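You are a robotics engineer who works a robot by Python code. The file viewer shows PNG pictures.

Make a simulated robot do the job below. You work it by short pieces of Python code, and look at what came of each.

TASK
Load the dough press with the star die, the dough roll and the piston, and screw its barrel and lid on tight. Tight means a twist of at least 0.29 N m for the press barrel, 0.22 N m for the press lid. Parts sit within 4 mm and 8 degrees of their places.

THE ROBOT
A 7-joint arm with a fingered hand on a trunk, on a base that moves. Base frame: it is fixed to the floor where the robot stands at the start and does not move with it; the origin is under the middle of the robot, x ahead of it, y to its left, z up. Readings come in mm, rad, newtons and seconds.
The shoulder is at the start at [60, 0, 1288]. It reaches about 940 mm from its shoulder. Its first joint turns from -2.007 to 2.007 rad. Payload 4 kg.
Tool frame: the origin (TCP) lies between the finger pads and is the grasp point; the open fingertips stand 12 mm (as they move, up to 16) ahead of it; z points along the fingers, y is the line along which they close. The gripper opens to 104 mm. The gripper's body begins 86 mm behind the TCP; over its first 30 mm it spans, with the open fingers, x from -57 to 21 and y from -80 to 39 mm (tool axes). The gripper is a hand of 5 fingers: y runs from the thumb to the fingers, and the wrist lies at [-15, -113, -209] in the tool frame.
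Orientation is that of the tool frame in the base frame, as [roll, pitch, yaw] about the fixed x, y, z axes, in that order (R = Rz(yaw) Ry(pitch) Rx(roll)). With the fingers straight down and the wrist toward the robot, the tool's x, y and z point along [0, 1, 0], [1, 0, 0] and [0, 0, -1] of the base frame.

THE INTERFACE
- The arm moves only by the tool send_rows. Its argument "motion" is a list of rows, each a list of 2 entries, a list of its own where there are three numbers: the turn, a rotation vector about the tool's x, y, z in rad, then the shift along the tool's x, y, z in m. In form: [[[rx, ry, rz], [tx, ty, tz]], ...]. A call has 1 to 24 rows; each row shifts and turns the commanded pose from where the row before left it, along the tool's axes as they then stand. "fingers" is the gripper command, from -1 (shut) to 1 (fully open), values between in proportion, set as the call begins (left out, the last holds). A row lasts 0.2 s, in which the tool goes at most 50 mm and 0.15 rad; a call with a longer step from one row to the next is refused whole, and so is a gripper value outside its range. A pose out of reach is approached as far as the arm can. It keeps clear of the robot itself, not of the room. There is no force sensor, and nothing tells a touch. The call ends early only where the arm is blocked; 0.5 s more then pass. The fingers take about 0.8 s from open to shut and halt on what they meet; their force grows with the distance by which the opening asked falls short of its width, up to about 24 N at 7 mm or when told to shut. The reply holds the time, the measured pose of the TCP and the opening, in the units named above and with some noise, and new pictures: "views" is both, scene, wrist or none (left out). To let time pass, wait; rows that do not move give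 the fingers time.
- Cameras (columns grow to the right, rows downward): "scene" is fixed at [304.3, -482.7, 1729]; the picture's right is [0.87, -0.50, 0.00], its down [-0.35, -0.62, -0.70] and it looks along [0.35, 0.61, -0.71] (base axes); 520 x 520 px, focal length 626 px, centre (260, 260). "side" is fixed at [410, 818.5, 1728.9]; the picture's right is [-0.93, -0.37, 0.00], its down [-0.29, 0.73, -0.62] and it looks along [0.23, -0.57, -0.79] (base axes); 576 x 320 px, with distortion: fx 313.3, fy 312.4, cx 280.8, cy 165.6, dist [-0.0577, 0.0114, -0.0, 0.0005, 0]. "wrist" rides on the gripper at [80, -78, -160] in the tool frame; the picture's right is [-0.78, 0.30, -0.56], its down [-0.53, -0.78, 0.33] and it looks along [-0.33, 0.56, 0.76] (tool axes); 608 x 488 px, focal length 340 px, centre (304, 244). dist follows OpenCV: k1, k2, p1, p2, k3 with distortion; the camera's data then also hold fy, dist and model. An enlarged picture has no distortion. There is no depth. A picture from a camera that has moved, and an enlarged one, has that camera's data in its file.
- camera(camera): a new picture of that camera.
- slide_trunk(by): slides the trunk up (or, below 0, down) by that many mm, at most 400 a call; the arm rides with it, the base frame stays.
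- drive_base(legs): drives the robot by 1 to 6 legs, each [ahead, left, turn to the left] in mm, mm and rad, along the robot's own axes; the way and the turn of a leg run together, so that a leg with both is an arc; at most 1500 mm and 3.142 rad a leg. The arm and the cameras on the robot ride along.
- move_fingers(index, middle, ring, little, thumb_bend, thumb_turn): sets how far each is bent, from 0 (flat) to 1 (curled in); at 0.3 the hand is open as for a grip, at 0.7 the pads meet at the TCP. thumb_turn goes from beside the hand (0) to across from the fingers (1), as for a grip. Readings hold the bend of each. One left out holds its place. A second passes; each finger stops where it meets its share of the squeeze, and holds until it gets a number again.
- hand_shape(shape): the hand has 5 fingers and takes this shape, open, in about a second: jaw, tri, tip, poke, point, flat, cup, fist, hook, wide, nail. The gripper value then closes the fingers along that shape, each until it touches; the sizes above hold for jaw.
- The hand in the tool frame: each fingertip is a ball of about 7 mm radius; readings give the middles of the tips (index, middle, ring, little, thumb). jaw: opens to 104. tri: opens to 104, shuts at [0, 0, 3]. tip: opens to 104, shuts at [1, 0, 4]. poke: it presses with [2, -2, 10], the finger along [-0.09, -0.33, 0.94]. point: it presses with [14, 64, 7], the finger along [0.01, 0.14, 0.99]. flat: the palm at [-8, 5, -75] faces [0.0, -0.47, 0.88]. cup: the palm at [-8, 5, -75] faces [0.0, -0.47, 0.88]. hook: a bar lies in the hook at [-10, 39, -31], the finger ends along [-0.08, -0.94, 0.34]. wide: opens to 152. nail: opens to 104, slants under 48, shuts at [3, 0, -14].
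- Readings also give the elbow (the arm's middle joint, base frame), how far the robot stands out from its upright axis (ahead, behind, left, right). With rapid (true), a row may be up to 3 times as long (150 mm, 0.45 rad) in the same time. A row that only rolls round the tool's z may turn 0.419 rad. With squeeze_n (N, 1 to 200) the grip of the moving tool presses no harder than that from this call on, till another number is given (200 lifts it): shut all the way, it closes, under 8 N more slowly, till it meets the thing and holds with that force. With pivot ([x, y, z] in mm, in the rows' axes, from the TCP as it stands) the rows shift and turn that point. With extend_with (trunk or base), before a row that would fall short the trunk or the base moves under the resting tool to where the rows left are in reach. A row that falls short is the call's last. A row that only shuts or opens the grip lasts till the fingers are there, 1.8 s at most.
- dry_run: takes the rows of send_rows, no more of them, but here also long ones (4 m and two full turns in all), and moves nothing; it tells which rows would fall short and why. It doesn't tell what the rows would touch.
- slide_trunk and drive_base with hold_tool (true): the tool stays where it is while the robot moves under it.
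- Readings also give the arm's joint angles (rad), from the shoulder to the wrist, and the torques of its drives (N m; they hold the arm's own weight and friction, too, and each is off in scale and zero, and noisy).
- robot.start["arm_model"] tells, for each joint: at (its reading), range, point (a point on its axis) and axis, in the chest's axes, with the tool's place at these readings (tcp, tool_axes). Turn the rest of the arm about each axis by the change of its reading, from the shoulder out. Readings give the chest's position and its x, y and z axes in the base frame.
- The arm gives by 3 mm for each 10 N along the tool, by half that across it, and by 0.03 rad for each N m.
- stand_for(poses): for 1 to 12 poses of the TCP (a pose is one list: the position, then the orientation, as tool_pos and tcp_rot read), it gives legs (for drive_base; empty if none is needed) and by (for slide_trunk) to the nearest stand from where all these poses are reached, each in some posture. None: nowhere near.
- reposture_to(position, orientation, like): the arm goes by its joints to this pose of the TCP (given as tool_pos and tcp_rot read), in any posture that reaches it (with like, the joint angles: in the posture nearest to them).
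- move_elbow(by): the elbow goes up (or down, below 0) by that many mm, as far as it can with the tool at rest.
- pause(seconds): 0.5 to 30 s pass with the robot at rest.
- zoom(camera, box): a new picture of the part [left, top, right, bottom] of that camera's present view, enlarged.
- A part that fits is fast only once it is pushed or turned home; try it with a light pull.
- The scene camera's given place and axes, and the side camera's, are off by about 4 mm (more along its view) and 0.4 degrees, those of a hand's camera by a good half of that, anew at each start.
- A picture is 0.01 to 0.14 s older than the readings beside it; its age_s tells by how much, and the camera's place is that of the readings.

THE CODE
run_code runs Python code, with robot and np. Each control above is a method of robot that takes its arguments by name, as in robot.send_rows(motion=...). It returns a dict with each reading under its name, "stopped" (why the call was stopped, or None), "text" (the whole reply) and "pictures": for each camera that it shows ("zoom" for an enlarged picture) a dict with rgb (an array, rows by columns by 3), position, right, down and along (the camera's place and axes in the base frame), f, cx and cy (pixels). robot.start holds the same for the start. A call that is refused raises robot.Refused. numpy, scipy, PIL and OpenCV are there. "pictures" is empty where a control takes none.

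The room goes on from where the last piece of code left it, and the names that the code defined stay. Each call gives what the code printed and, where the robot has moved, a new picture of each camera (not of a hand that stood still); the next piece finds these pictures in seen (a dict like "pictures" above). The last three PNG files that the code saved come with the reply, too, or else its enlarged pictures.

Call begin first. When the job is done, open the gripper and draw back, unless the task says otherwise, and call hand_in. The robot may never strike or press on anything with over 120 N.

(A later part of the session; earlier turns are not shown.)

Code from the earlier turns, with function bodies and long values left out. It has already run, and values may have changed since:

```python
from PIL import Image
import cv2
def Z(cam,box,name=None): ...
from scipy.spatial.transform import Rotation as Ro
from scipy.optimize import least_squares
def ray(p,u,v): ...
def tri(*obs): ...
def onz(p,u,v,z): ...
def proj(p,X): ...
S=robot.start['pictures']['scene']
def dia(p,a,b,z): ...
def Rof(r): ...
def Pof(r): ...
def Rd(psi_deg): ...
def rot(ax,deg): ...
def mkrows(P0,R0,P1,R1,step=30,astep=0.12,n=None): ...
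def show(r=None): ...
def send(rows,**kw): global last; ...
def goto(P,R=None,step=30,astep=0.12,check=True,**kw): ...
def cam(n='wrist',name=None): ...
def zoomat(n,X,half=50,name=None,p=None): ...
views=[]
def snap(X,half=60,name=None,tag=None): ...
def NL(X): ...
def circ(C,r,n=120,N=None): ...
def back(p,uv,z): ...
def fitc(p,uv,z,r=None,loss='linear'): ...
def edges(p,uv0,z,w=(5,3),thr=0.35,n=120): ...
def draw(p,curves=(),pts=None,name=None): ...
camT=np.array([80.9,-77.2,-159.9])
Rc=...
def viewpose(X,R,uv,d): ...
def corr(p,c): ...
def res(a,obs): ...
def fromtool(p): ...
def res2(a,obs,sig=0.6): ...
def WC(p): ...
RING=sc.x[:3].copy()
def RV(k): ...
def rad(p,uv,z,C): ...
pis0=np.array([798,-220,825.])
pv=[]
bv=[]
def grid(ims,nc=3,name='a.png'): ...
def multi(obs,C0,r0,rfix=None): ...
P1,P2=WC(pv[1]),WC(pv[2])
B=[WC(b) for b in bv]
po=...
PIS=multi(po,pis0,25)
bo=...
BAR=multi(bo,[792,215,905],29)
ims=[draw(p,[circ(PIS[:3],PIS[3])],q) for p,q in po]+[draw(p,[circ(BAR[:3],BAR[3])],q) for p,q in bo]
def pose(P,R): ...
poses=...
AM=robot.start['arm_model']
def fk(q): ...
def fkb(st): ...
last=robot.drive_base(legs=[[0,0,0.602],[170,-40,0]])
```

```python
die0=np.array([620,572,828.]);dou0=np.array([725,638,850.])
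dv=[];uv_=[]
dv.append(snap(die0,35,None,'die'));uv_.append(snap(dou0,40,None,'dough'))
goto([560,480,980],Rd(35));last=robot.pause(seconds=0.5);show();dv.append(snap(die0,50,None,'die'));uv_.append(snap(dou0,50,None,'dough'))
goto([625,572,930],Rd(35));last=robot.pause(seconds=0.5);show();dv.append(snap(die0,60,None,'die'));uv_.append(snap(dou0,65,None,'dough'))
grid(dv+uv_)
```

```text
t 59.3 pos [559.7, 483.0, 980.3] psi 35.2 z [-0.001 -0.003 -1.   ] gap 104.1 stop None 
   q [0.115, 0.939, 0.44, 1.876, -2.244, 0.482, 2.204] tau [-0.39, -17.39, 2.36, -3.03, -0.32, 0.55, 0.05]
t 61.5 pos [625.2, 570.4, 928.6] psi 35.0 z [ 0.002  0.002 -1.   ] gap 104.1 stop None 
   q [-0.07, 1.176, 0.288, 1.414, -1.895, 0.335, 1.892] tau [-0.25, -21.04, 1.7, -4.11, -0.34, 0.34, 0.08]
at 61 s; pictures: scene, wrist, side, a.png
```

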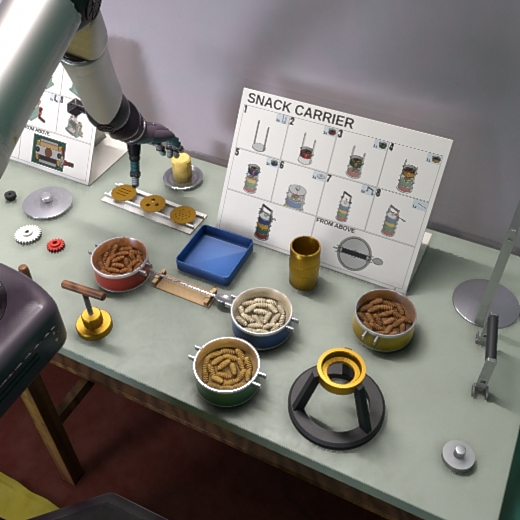

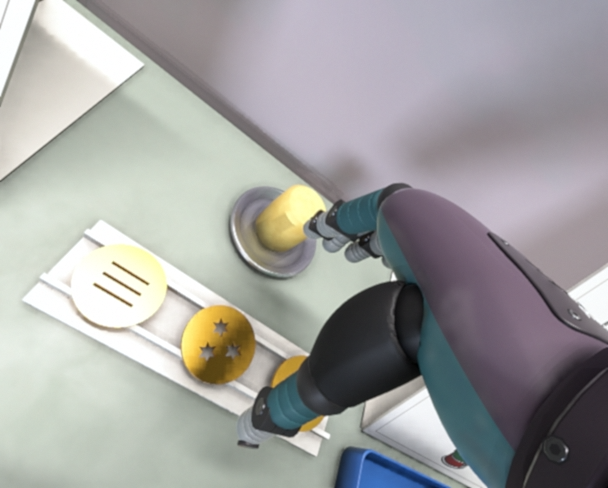

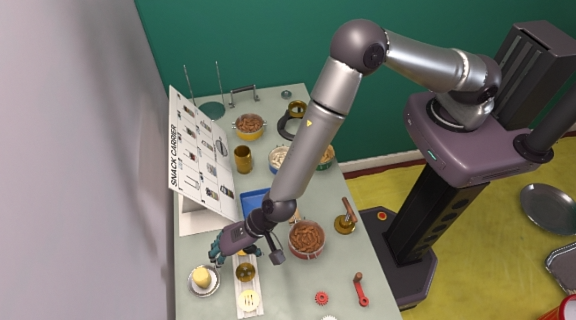

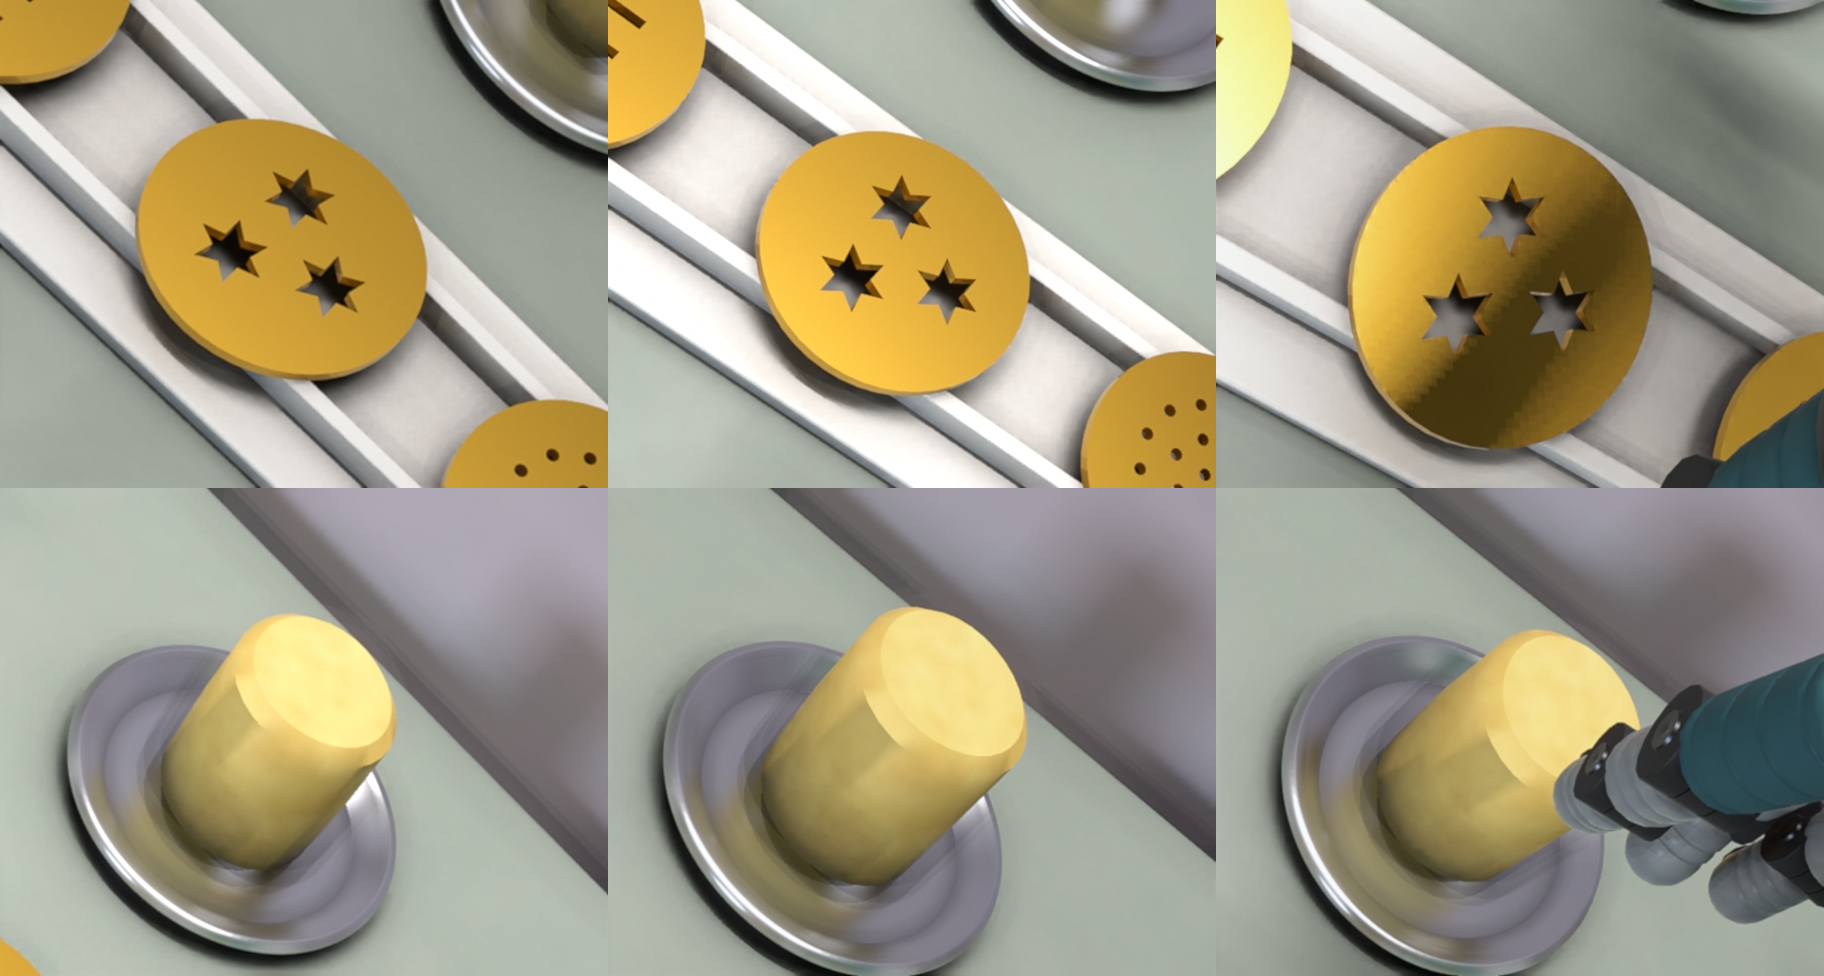

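```python
Dv=[WC(p) for p in dv];Uv=[WC(p) for p in uv_]
do=[(Dv[0],edges(Dv[0],[(255,119),(427,270),(310,373),(140,220)],828,w=(3,2))[0]),(Dv[1],edges(Dv[1],[(265,131),(421,275),(300,390),(153,245)],828,w=(3,2))[0]),(Dv[2],edges(Dv[2],[(298,126),(436,280),(280,448),(138,290)],828,w=(3,2))[0])]
DIE=multi(do,die0,28)
uo=[(Uv[0],edges(Uv[0],[(298,128),(391,220),(345,259),(253,168)],880,w=(3,2))[0]),(Uv[1],edges(Uv[1],[(315,121),(413,230),(375,267),(272,160)],880,w=(3,2))[0])]
DOU=multi(uo,[725,638,880],18)
print('star',tri((Dv[0],229,250),(Dv[1],244,276),(Dv[2],241,312)))
print('dough side',rad(Uv[0],[(235,185),(396,235),(300,272)],DOU[2]-3,DOU))
ims=[draw(p,[circ(DIE[:3],DIE[3]),circ(DIE[:3]-[0,0,3],DIE[3])]) for p,q in do]+[draw(p,[circ(DOU[:3],DOU[3]),circ(DOU[:3]-[0,0,3],22),circ([*DOU[:2],821],22)]) for p in Uv]
grid(ims)
last=robot.hand_shape(shape='tri')
for g in [1,0.6,0.4,0.2,0.1,0,-0.2,-0.4,-0.6]:
    send([[[0,0,0],[0,0,0]]]*2,fingers=g);print(g,last['finger_gap'],last['fingertips'],last['bend'])
```

```text
fit [615.243 568.063 836.168  28.368] [array([615.615, 568.26 ,  28.421]), array([614.759, 567.895,  28.345]), array([615.336, 568.026,  28.331])]
fit [718.869 633.919 878.955  18.899] [array([719.191, 634.421,  18.905]), array([718.642, 633.407,  18.883])]
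star (array([603.995, 568.283, 835.603]), [0.2, 0.3, 0.3])
dough side [22.71  21.69  23.682]
1 102.1 [[7.9, 57.6, 3.4], [-9.1, 59.0, 4.4], [-25.6, -6.7, -55.1], [-36.2, -9.5, -61.8], [0.1, -59.4, 1.4]] [0.31, 0.3, 0.95, 0.96, 0.3, 0.97]
0.6 84.1 [[9.3, 49.6, 4.1], [-9.6, 48.4, 3.7], [-25.6, -6.7, -55.1], [-36.8, -7.6, -61.3], [-0.1, -50.1, 2.5]] [0.38, 0.38, 0.95, 0.96, 0.38, 0.98]
0.4 73.7 [[9.2, 43.8, 4.5], [-9.7, 42.9, 4.3], [-25.3, -8.0, -54.4], [-36.1, -8.1, -61.9], [-0.4, -44.0, 3.3]] [0.42, 0.42, 0.95, 0.96, 0.41, 0.99]
0.2 62.0 [[8.8, 37.9, 4.4], [-9.6, 37.8, 3.3], [-24.7, -6.7, -54.6], [-36.1, -8.1, -61.9], [0.3, -38.5, 2.2]] [0.46, 0.46, 0.95, 0.96, 0.46, 0.99]
0.1 57.8 [[8.9, 36.5, 3.9], [-8.3, 36.4, 3.6], [-24.7, -6.7, -54.6], [-37.0, -8.2, -60.8], [-0.5, -36.8, 3.2]] [0.48, 0.48, 0.95, 0.96, 0.47, 1.0]
0 50.4 [[8.9, 33.3, 3.6], [-9.0, 32.7, 4.3], [-24.7, -6.7, -54.6], [-35.5, -8.2, -61.5], [0.1, -32.7, 3.3]] [0.5, 0.51, 0.95, 0.96, 0.51, 1.0]
-0.2 41.0 [[9.3, 27.9, 4.1], [-8.4, 28.4, 4.5], [-24.7, -6.7, -54.6], [-35.5, -8.2, -61.5], [-0.1, -28.0, 3.4]] [0.54, 0.54, 0.95, 0.96, 0.54, 1.0]
-0.4 31.7 [[8.7, 22.8, 4.2], [-8.6, 22.6, 4.3], [-24.7, -6.7, -54.6], [-35.9, -8.8, -61.2], [0.2, -22.6, 2.8]] [0.58, 0.58, 0.95, 0.96, 0.57, 1.0]
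-0.6 19.7 [[9.8, 16.9, 4.2], [-8.9, 16.7, 4.3], [-25.1, -7.0, -56.0], [-37.3, -8.4, -63.0], [-0.5, -16.2, 2.8]] [0.62, 0.62, 0.95, 0.96, 0.62, 1.0]
at 73 s; pictures: scene, wrist, side, a.png
```

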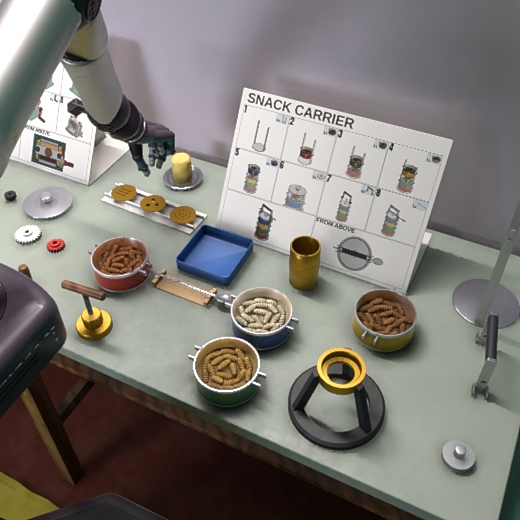

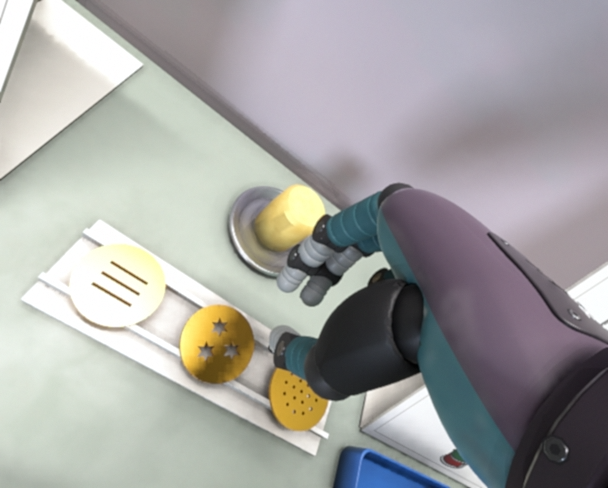

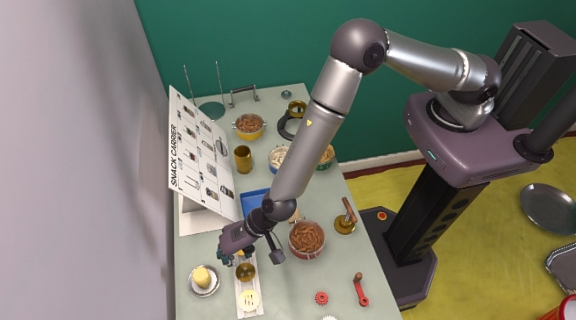

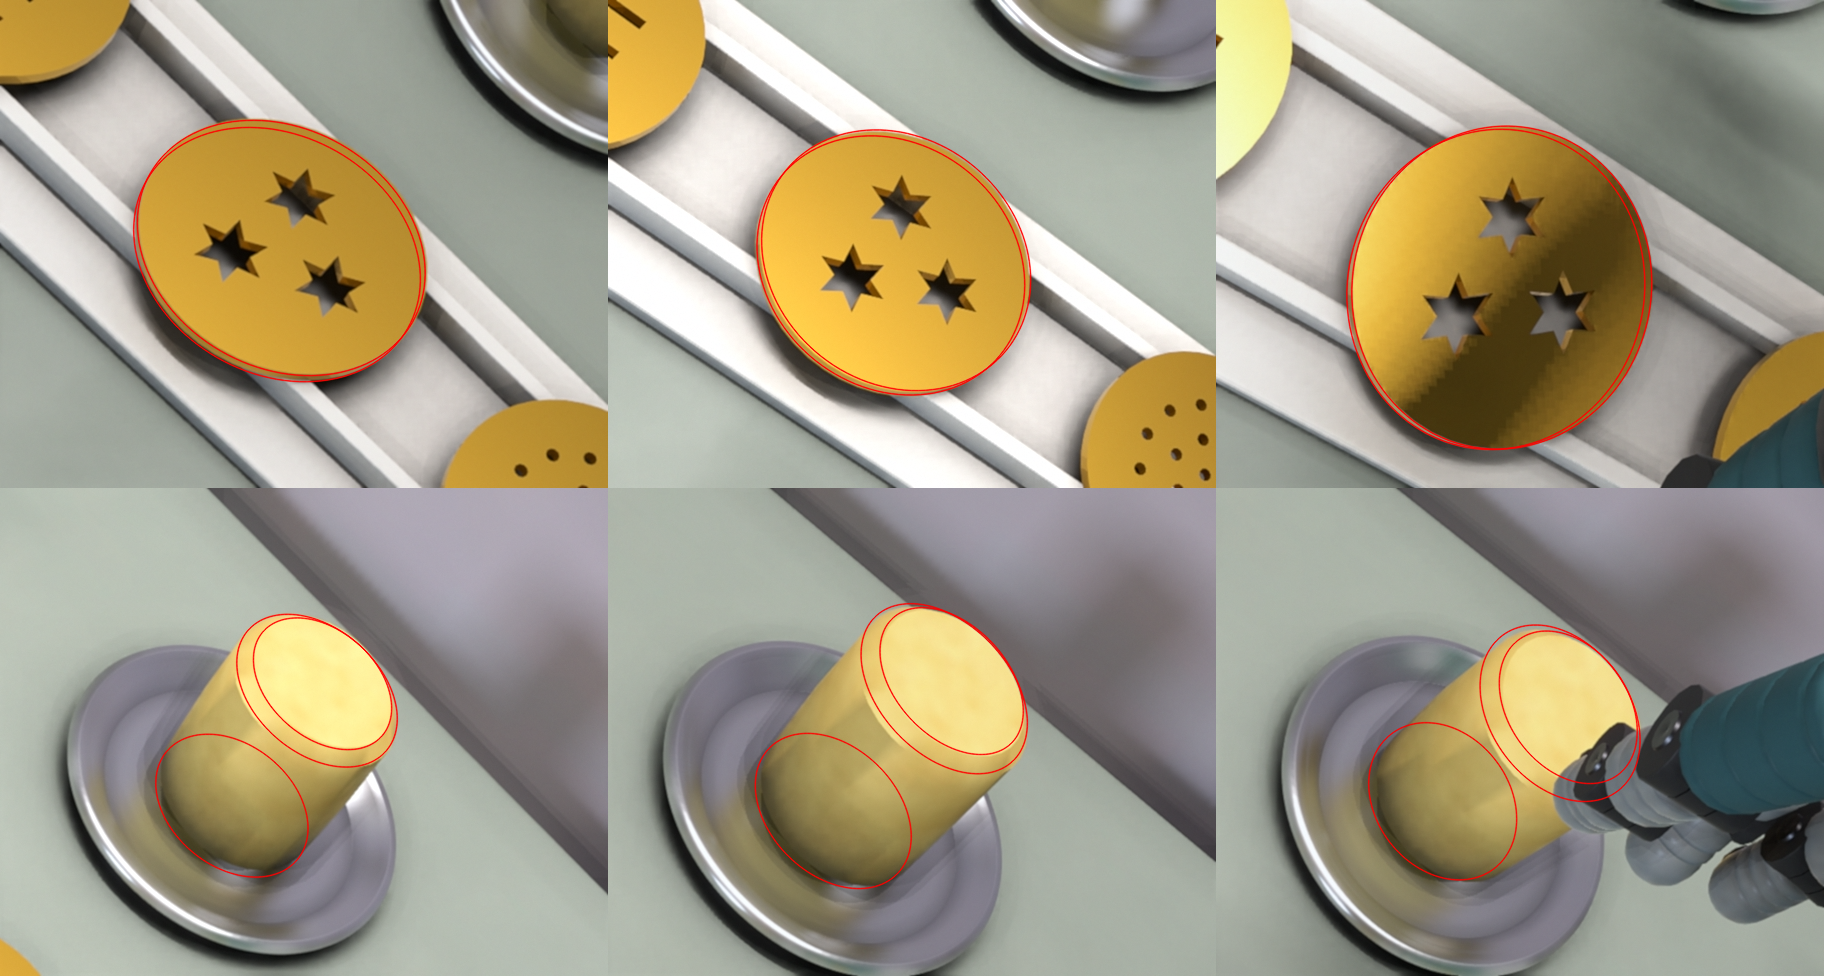

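```python
send([[[0,0,0],[0,0,0]]]*3,fingers=0.15)
def toolcam(p):
    q=dict(p);q['position']=camT.copy();q['right'],q['down'],q['along']=Rc.T;return WC(q)
def ball(p,C,r=7):
    return circ(C,r,40,N=np.array(C)-p['position'])
z=Z('wrist',[200,200,380,420]);q=toolcam(z);print(z['rgb'].shape)
ft=np.array(last['fingertips']);print(ft)
a=draw(q,[ball(q,ft[i]) for i in (0,1,4)])
Image.fromarray(cv2.resize(np.hstack([a,z['rgb']]),None,fx=1.5,fy=1.5)).save('a.png')
```

```text
(488, 608, 3)
[[  9.9  37.8   4.5]
 [ -9.5  37.    4.1]
 [-24.5  -7.5 -55.2]
 [-37.3  -8.4 -63. ]
 [ -0.8 -37.1   3.3]]
at 74 s; pictures: scene, wrist, side, a.png
```

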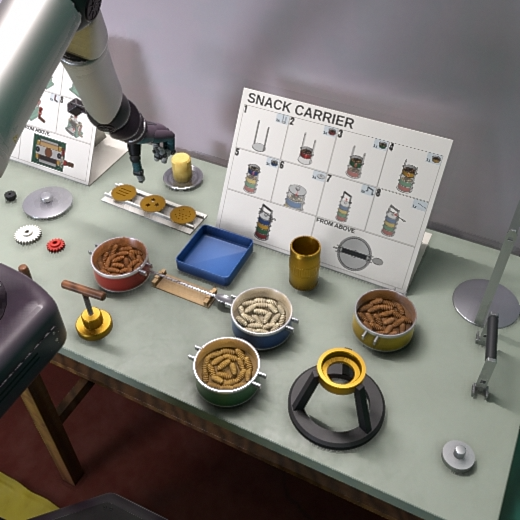

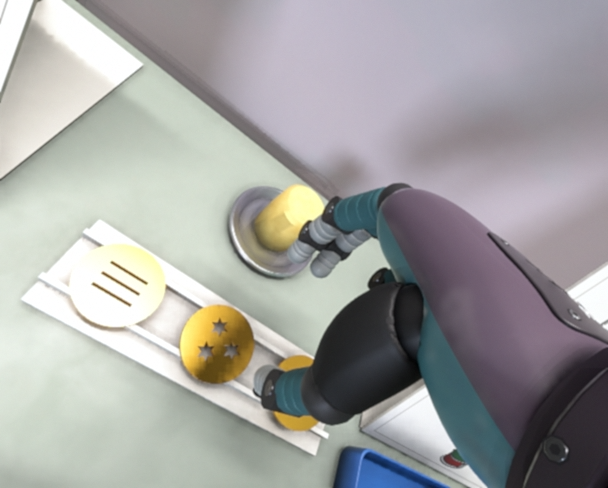

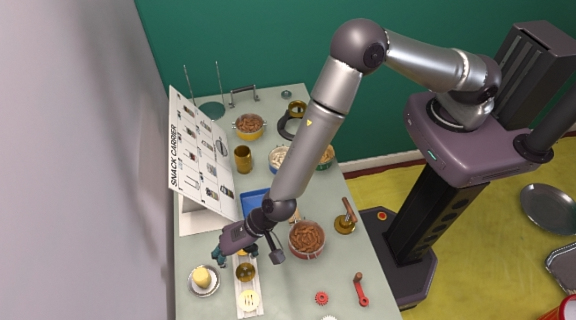

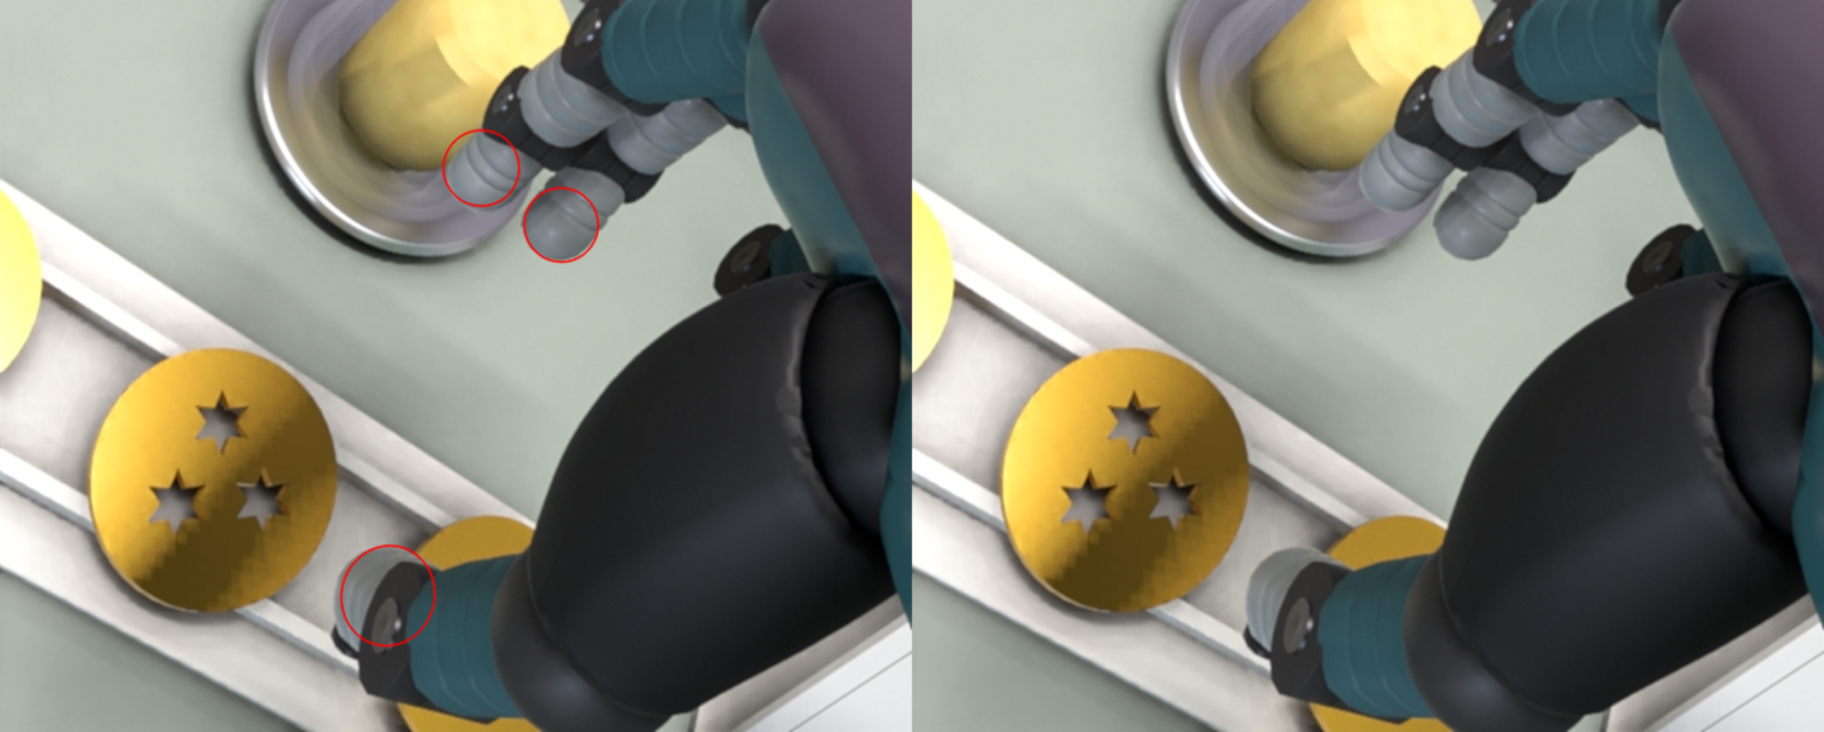

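```python
a=back(Dv[1],[(0,168),(460,480)],833);d=a[1]-a[0];print('rail dir',np.degrees(np.arctan2(d[1],d[0]))+90,[np.cross(x-DIE[:3],d/np.linalg.norm(d))[2] for x in a])
def rel(d,dR=None,step=10,astep=0.06,**kw):
    R0=Rof(last);R1=R0 if dR is None else dR@R0
    return send(mkrows(np.zeros(3),R0,np.array(d,float),R1,step,astep),**kw)
def wait(n=2,**kw): return send([[[0,0,0],[0,0,0]]]*n,**kw)
def tcp_from_cam(p):
    M=Ro.from_matrix(np.stack([p['right'],p['down'],p['along']],1)).as_matrix();R=M@Rc.T;return p['position']-R@camT,R
def look(C,r,half=70,w=(10,5,3),name=None):
    p=cam();z=zoomat('wrist',C,half,None,WC(p));q=WC(z)
    pts,C1,r1=edges(q,proj(q,circ(C,r,12)),C[2],w=w)
    P,R=tcp_from_cam(z)
    print('n',len(pts),'C',C1,'r %.2f'%r1,'tcp(cam)',P,'tool_pos',last['tool_pos'],'in tool',R.T@(C1-P),'tilt',R[:,2])
    im=draw(q,[circ(C1,r1)],pts,name);return C1,P,R,q,im
DIE=np.array([615.3,568.0,835.8])
goto([615.3,568,875],Rd(35),step=20,fingers=0.45);wait();show()
C,P,R,q,im=look(DIE,28.3,80,name='a.png')
```

```text
rail dir 32.10701002032125 [np.float64(18.921177751701208), np.float64(18.921177751701208)]
t 75.7 pos [615.4, 567.5, 877.0] psi 34.7 z [ 0.002  0.    -1.   ] gap 75.5 stop None 
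   q [-0.051, 1.306, 0.33, 1.372, -2.103, 0.394, 2.056] tau [-0.65, -21.31, 2.17, -3.78, -0.26, 0.41, 0.02]
n 120 C [614.91  569.553 835.8  ] r 28.36 tcp(cam) [614.815 567.551 875.39 ] tool_pos [615.4, 567.5, 877.0] in tool [ 1.513  1.143 39.596] tilt [ 0.     0.003 -1.   ]
at 76 s; pictures: scene, wrist, side, a.png
```

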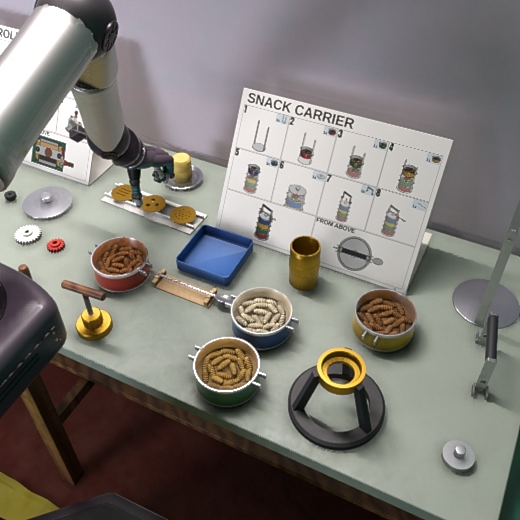

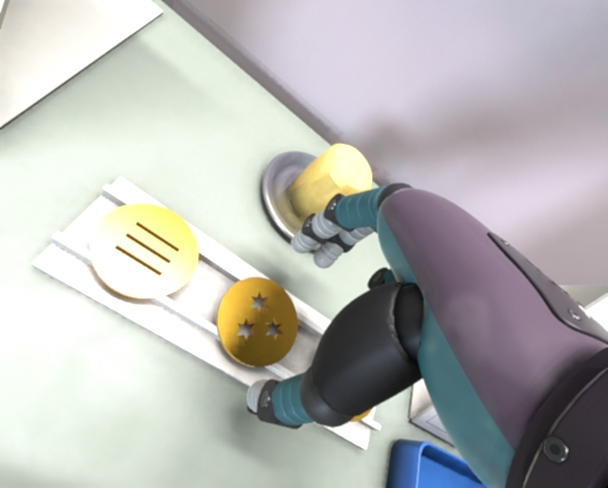

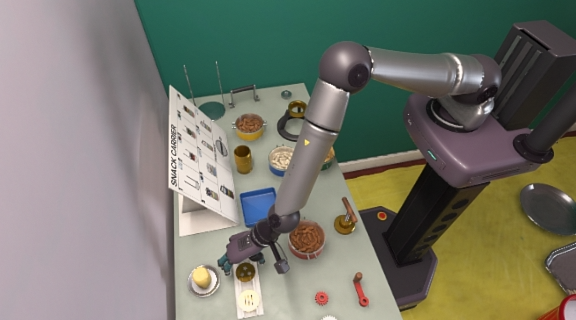

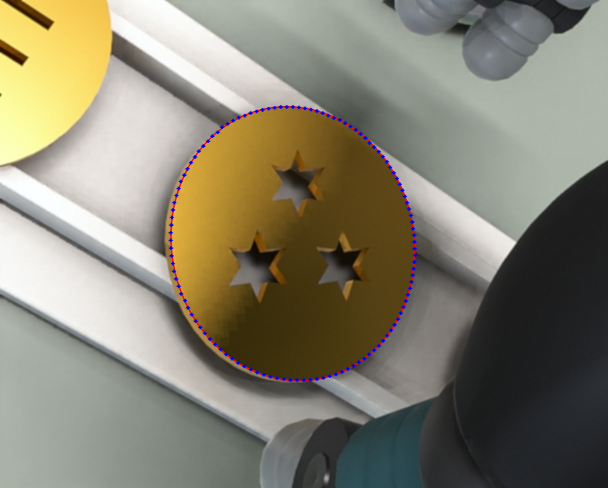

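```python
def trel(d,step=8,**kw):
    d=np.array(d,float);n=max(1,int(np.ceil(np.linalg.norm(d)/step)))
    return send([[[0,0,0],list(map(float,d/n/1000))]]*n,**kw)
trel([1.5,0.5,25]);wait();C,P,R,q,im1=look(DIE,28.3,80)
e=R.T@(C-P);trel([e[0]*0.7,(e[1]-0.6)*0.7,e[2]-2.8],step=5);wait();show();C,P,R,q,im2=look(DIE,28.3,80)
zs=zoomat('scene',DIE+[11,-4,-10],25);zd=zoomat('side',DIE+[5,-4,-5],20)
grid([im1,im2,zs,zd],2)
```

```text
n 118 C [614.838 568.472 835.8  ] r 28.45 tcp(cam) [613.705 568.004 850.804] tool_pos [614.6, 569.0, 850.0] in tool [-0.288  1.168 15.006] tilt [ 0.001  0.003 -1.   ]
t 79.1 pos [617.4, 568.2, 840.6] psi 34.7 z [ 0.002  0.    -1.   ] gap 75.5 stop None 
   q [-0.047, 1.407, 0.344, 1.3, -2.178, 0.41, 2.094] tau [-0.39, -21.42, 2.2, -3.38, -0.29, 0.47, 0.03]
n 101 C [616.337 569.318 835.8  ] r 28.65 tcp(cam) [615.604 568.312 840.041] tool_pos [617.4, 568.2, 840.6] in tool [0.415 1.169 4.242] tilt [ 0.001  0.    -1.   ]
at 79 s; pictures: scene, wrist, side, a.png
```

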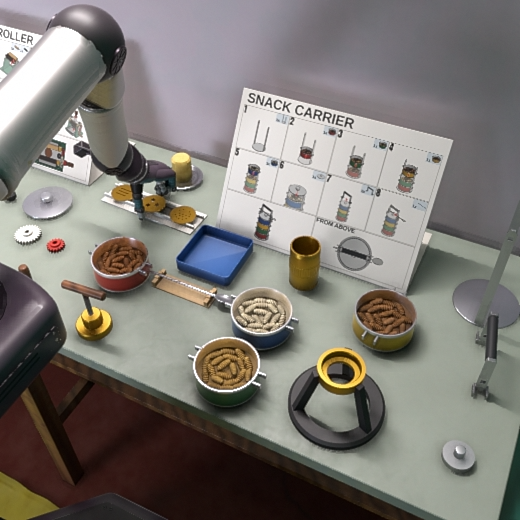

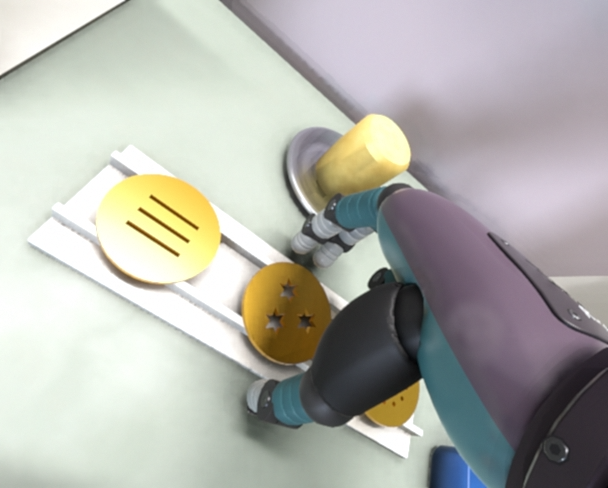

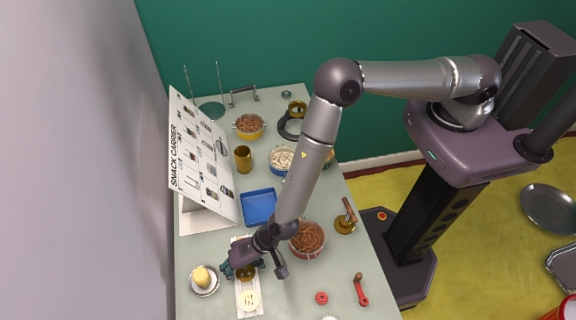

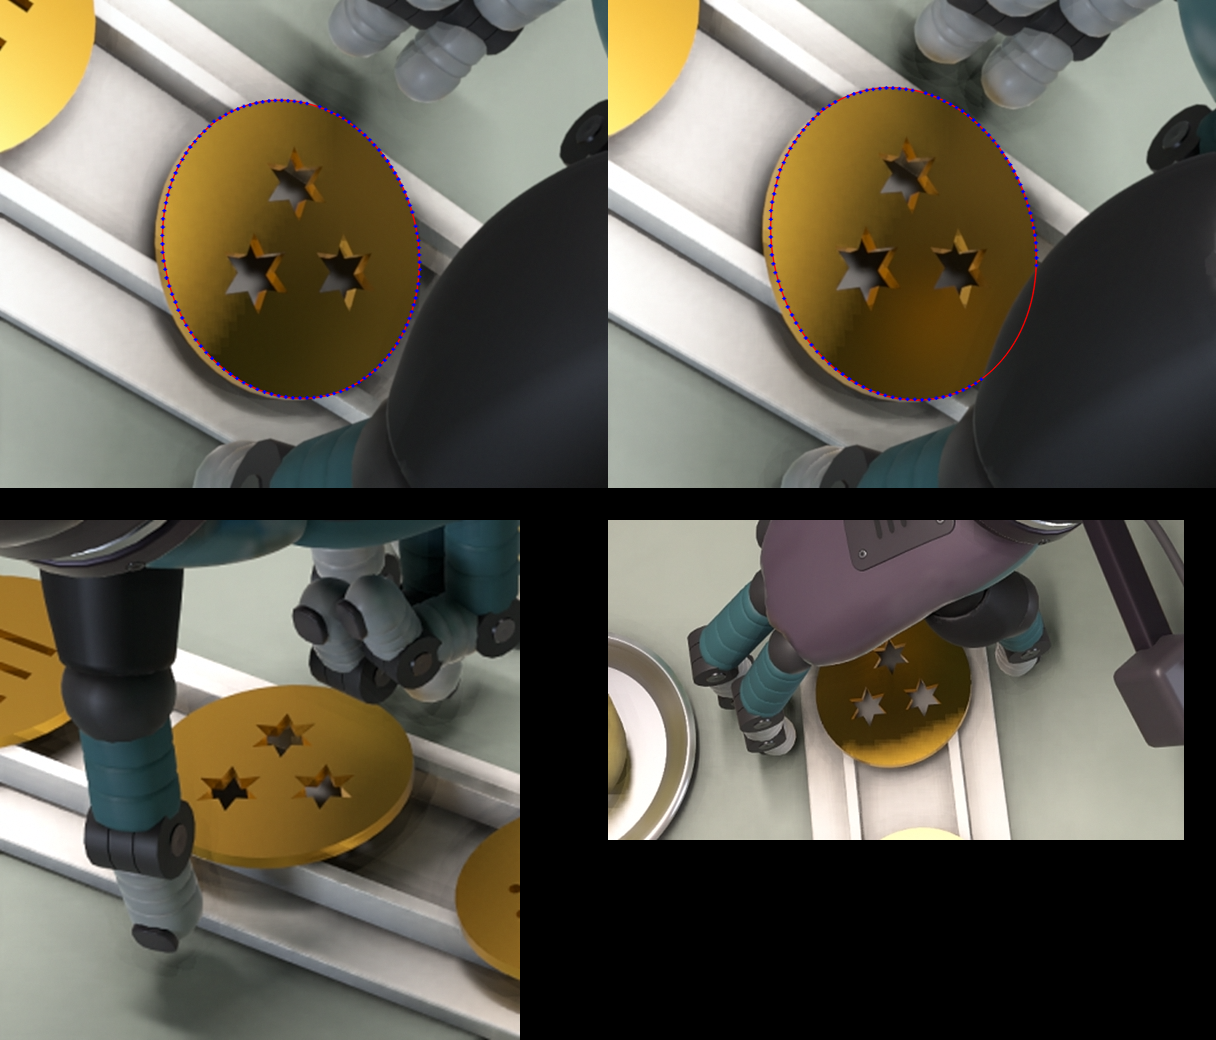

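```python
wait(2,fingers=0.25)
wait(4,fingers=-1,squeeze_n=7);wait(3);show();print(last['fingertips'])
C,P,R,q,im1=look(DIE,28.3,80)
rel([0,0,20],step=5);wait();show();print(last['fingertips'])
def held(Ct,r,N=(0,0,1),half=80,w=(10,5,3),freeN=True,thr=0.3):
    # circle of known radius, in the tool frame
    p=cam();z=zoomat('wrist',Ct,half,None,toolcam(p));q=toolcam(z)
    pts,C1,r1=edges(q,proj(q,circ(Ct,r,12)),Ct[2],w=w,thr=0.6)
    d=back(q,pts,100.)-q['position']
    def f(a):
        n=np.array([a[3],a[4],1.]);t=((a[:3]-q['position'])@n)/(d@n);X=q['position']+d*t[:,None]
        return np.r_[np.linalg.norm(X-a[:3],axis=1)-r,a[3:]*(0.1 if freeN else 1e3)]
    s=least_squares(f,[*C1,0,0],loss='cauchy',f_scale=0.1)
    print('held n',len(pts),'C',s.x[:3],'tilt deg',np.degrees(s.x[3:]),'rms %.3f'%np.median(np.abs(s.fun)))
    return s.x,draw(q,[circ(s.x[:3],r,N=[s.x[3],s.x[4],1])],pts),q
h,im2,q=held(np.array([0,0.6,2.5]),28.35)
grid([im1,im2,zoomat('scene',Pof(last)+[11,-4,-10],25),zoomat('side',Pof(last)+[5,-4,-5],20)],2)
```

```text
t 82.6 pos [617.4, 568.2, 840.6] psi 34.7 z [ 0.002  0.    -1.   ] gap 50.5 stop None 
   q [-0.047, 1.407, 0.346, 1.3, -2.178, 0.41, 2.094] tau [-0.27, -21.57, 2.11, -3.58, -0.27, 0.48, 0.02]
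[[9.3, 33.4, 4.8], [-8.9, 31.7, 4.1], [-24.1, -5.8, -65.2], [-37.4, -4.2, -70.6], [-0.6, -34.3, 2.8]]
n 82 C [615.829 569.433 835.8  ] r 28.65 tcp(cam) [615.636 568.364 840.056] tool_pos [617.4, 568.2, 840.6] in tool [0.772 0.759 4.257] tilt [ 0.002  0.    -1.   ]
t 84.3 pos [614.9, 569.3, 859.2] psi 34.7 z [ 0.002  0.    -1.   ] gap 50.4 stop None 
   q [-0.047, 1.354, 0.342, 1.339, -2.136, 0.405, 2.068] tau [-0.48, -22.05, 2.35, -3.8, -0.28, 0.46, 0.05]
[[9.3, 33.4, 4.8], [-8.9, 31.7, 4.1], [-24.1, -5.8, -65.2], [-37.4, -4.2, -70.6], [-0.6, -34.3, 2.8]]
held n 82 C [1.316 0.149 3.246] tilt deg [-1.244 -0.066] rms 0.035
at 84 s; pictures: scene, wrist, side, a.png
```

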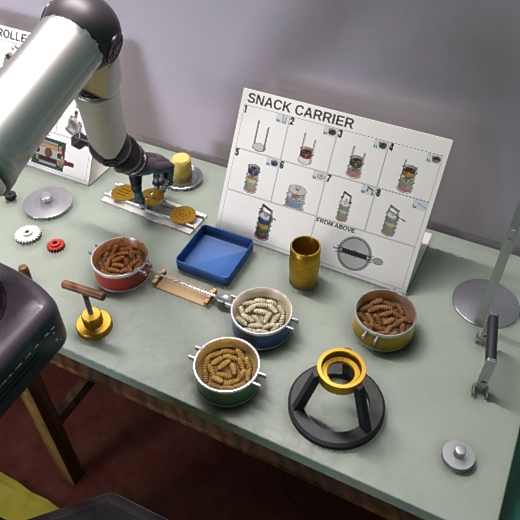

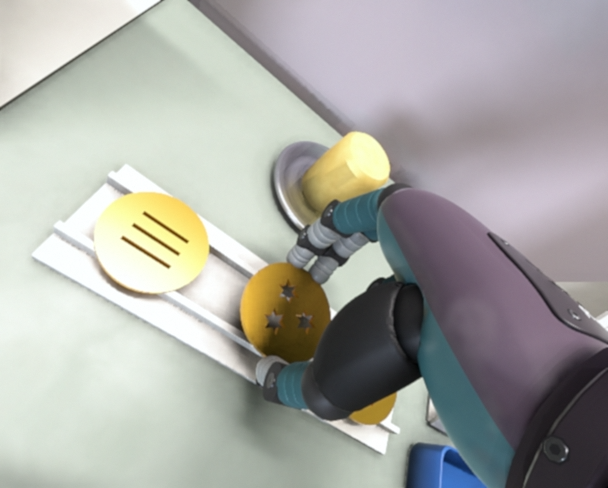

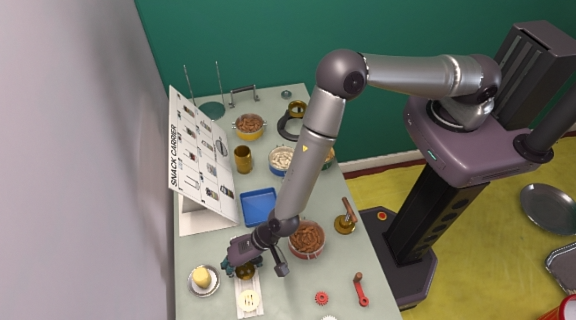

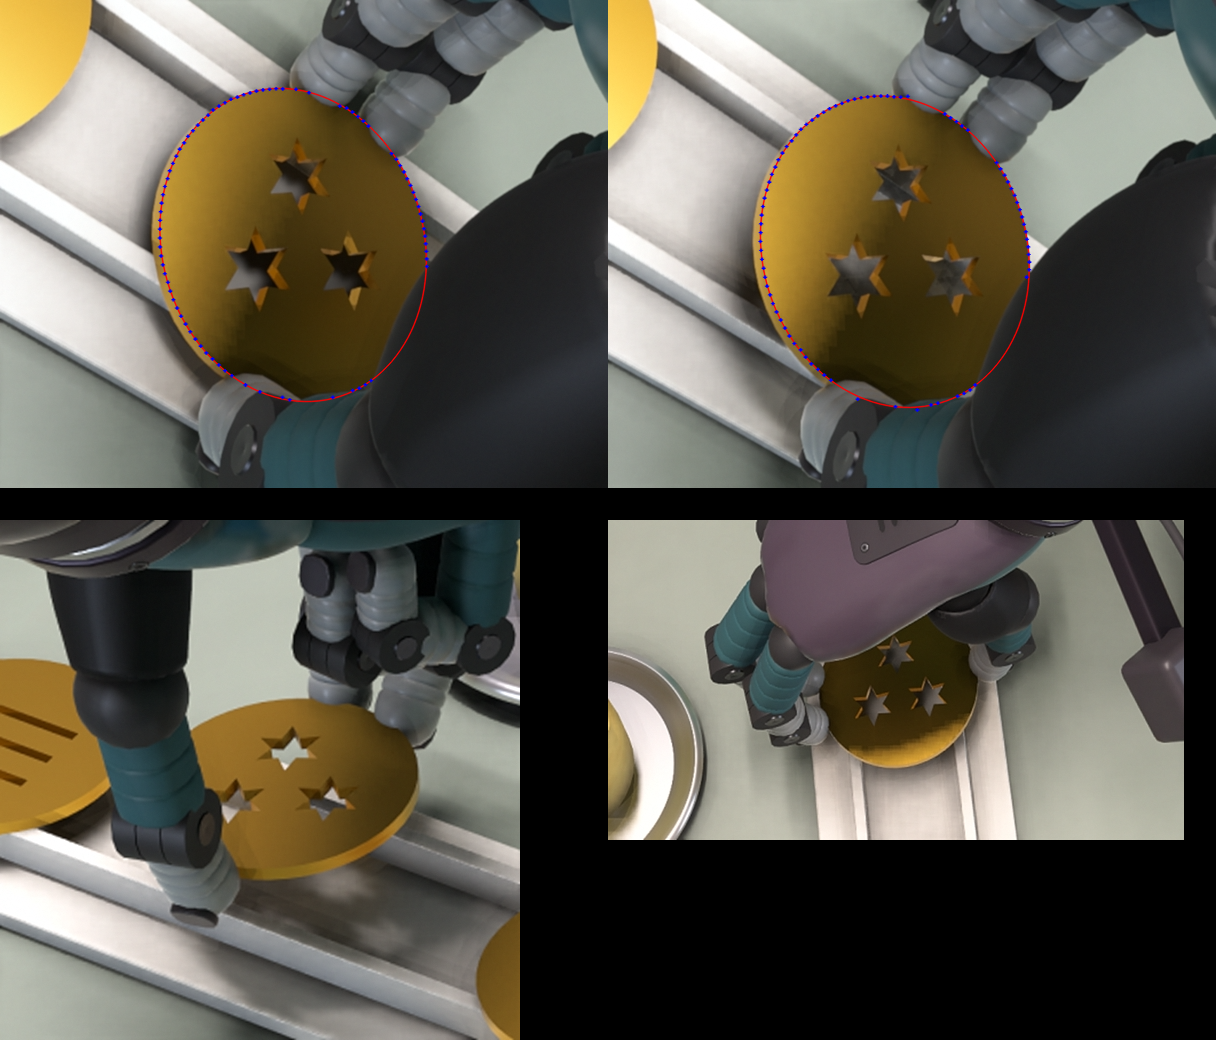

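```python
rel([0,0,130],step=20)
goto([620,250,1000],Rd(20),step=25)
goto([675,-60,1000],Rd(5),step=25);wait();show()
C,P,R,q,im1=look(RING,37,80,w=(25,10,5,3))
h,im2,q=held(h[:3],28.35)
grid([im1,im2],2)
```

```text
t 94.1 pos [676.8, -62.0, 998.6] psi 5.1 z [ 0.004  0.002 -1.   ] gap 50.3 stop None 
   q [1.641, 0.972, 0.668, 1.902, -2.506, 0.12, 1.66] tau [-0.36, -16.7, 4.41, -2.68, -0.12, 0.13, 0.03]
n 89 C [680.931 -48.568 929.314] r 37.04 tcp(cam) [ 675.121  -60.656 1000.531] tool_pos [676.8, -62.0, 998.6] in tool [11.322  6.544 71.278] tilt [ 0.004  0.003 -1.   ]
held n 75 C [ 1.12  -0.355  2.414] tilt deg [-1.303 -0.534] rms 0.033
at 94 s; pictures: scene, wrist, side, a.png
```

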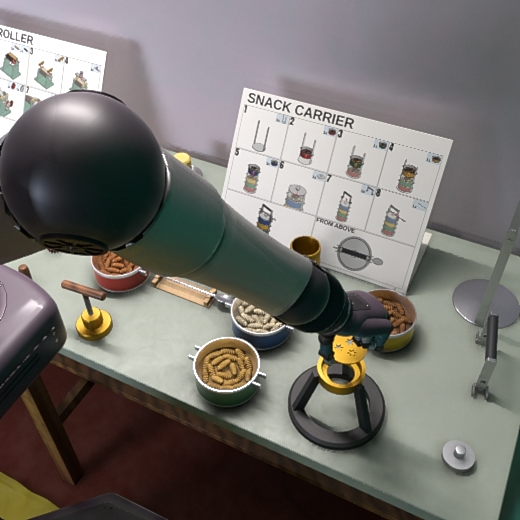

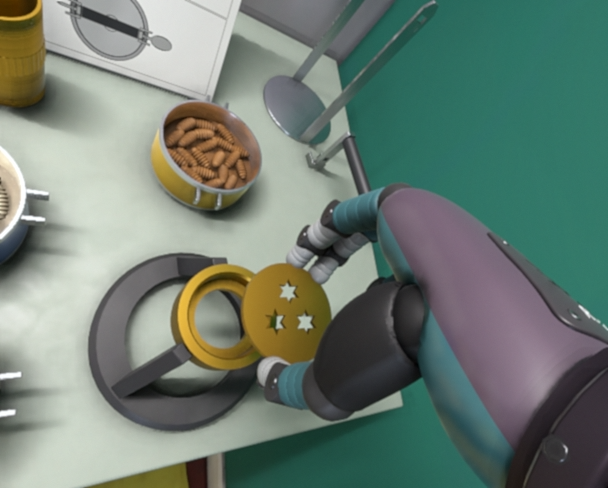

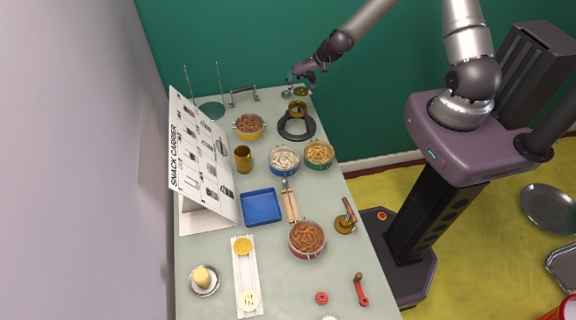

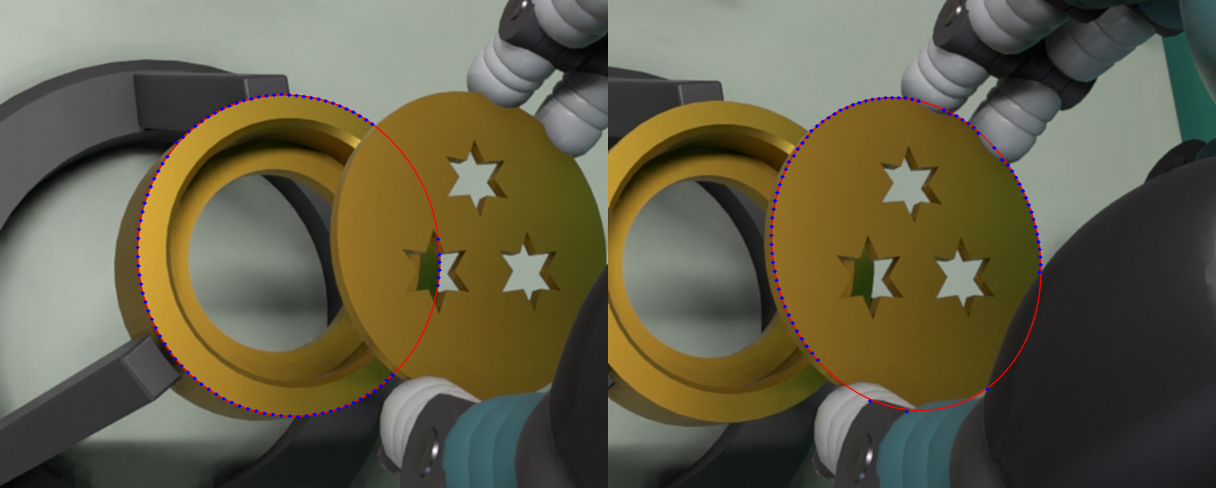

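```python
def meas(C,r,half=80,w=(10,5,3),rounds=1):
    # horizontal circle of known radius -> centre in the tool frame (depth from its size) and with depth from its known height
    p=cam();z=zoomat('wrist',C,half,None,WC(p));q=WC(z)
    pts,C1,r1=edges(q,proj(q,circ(C,r,12)),C[2],w=w)
    P,R=tcp_from_cam(z);C2=q['position']+(C1-q['position'])*r/r1
    print('n',len(pts),'world',C1,'r %.2f'%r1,'| tool(z known)',R.T@(C1-P),'tool(size)',R.T@(C2-P),'| tcp',P,last['tool_pos'],'tilt',R[:,2])
    return R.T@(C1-P),R.T@(C2-P),draw(q,[circ(C1,r1)],pts)
trel([10.2,6.6,20],step=10);trel([0,0,28],step=8);wait()
e1,e2,im1=meas(RING,36.96,90)
h,im2,q=held(h[:3],28.35)
grid([im1,im2,zoomat('scene',RING+[9,-9,0],35),zoomat('side',RING+[5,-9,0],20)],2)
```

```text
n 61 world [682.467 -49.08  929.314] r 36.76 | tool(z known) [ 0.592  0.692 20.947] tool(size) [ 0.176  1.094 21.902] | tcp [681.736 -49.795 950.257] [681.7, -50.3, 950.0] tilt [ 0.004  0.003 -1.   ]
held n 67 C [ 2.223 -0.94   2.332] tilt deg [-2.561  1.036] rms 0.036
at 97 s; pictures: scene, wrist, side, a.png
```

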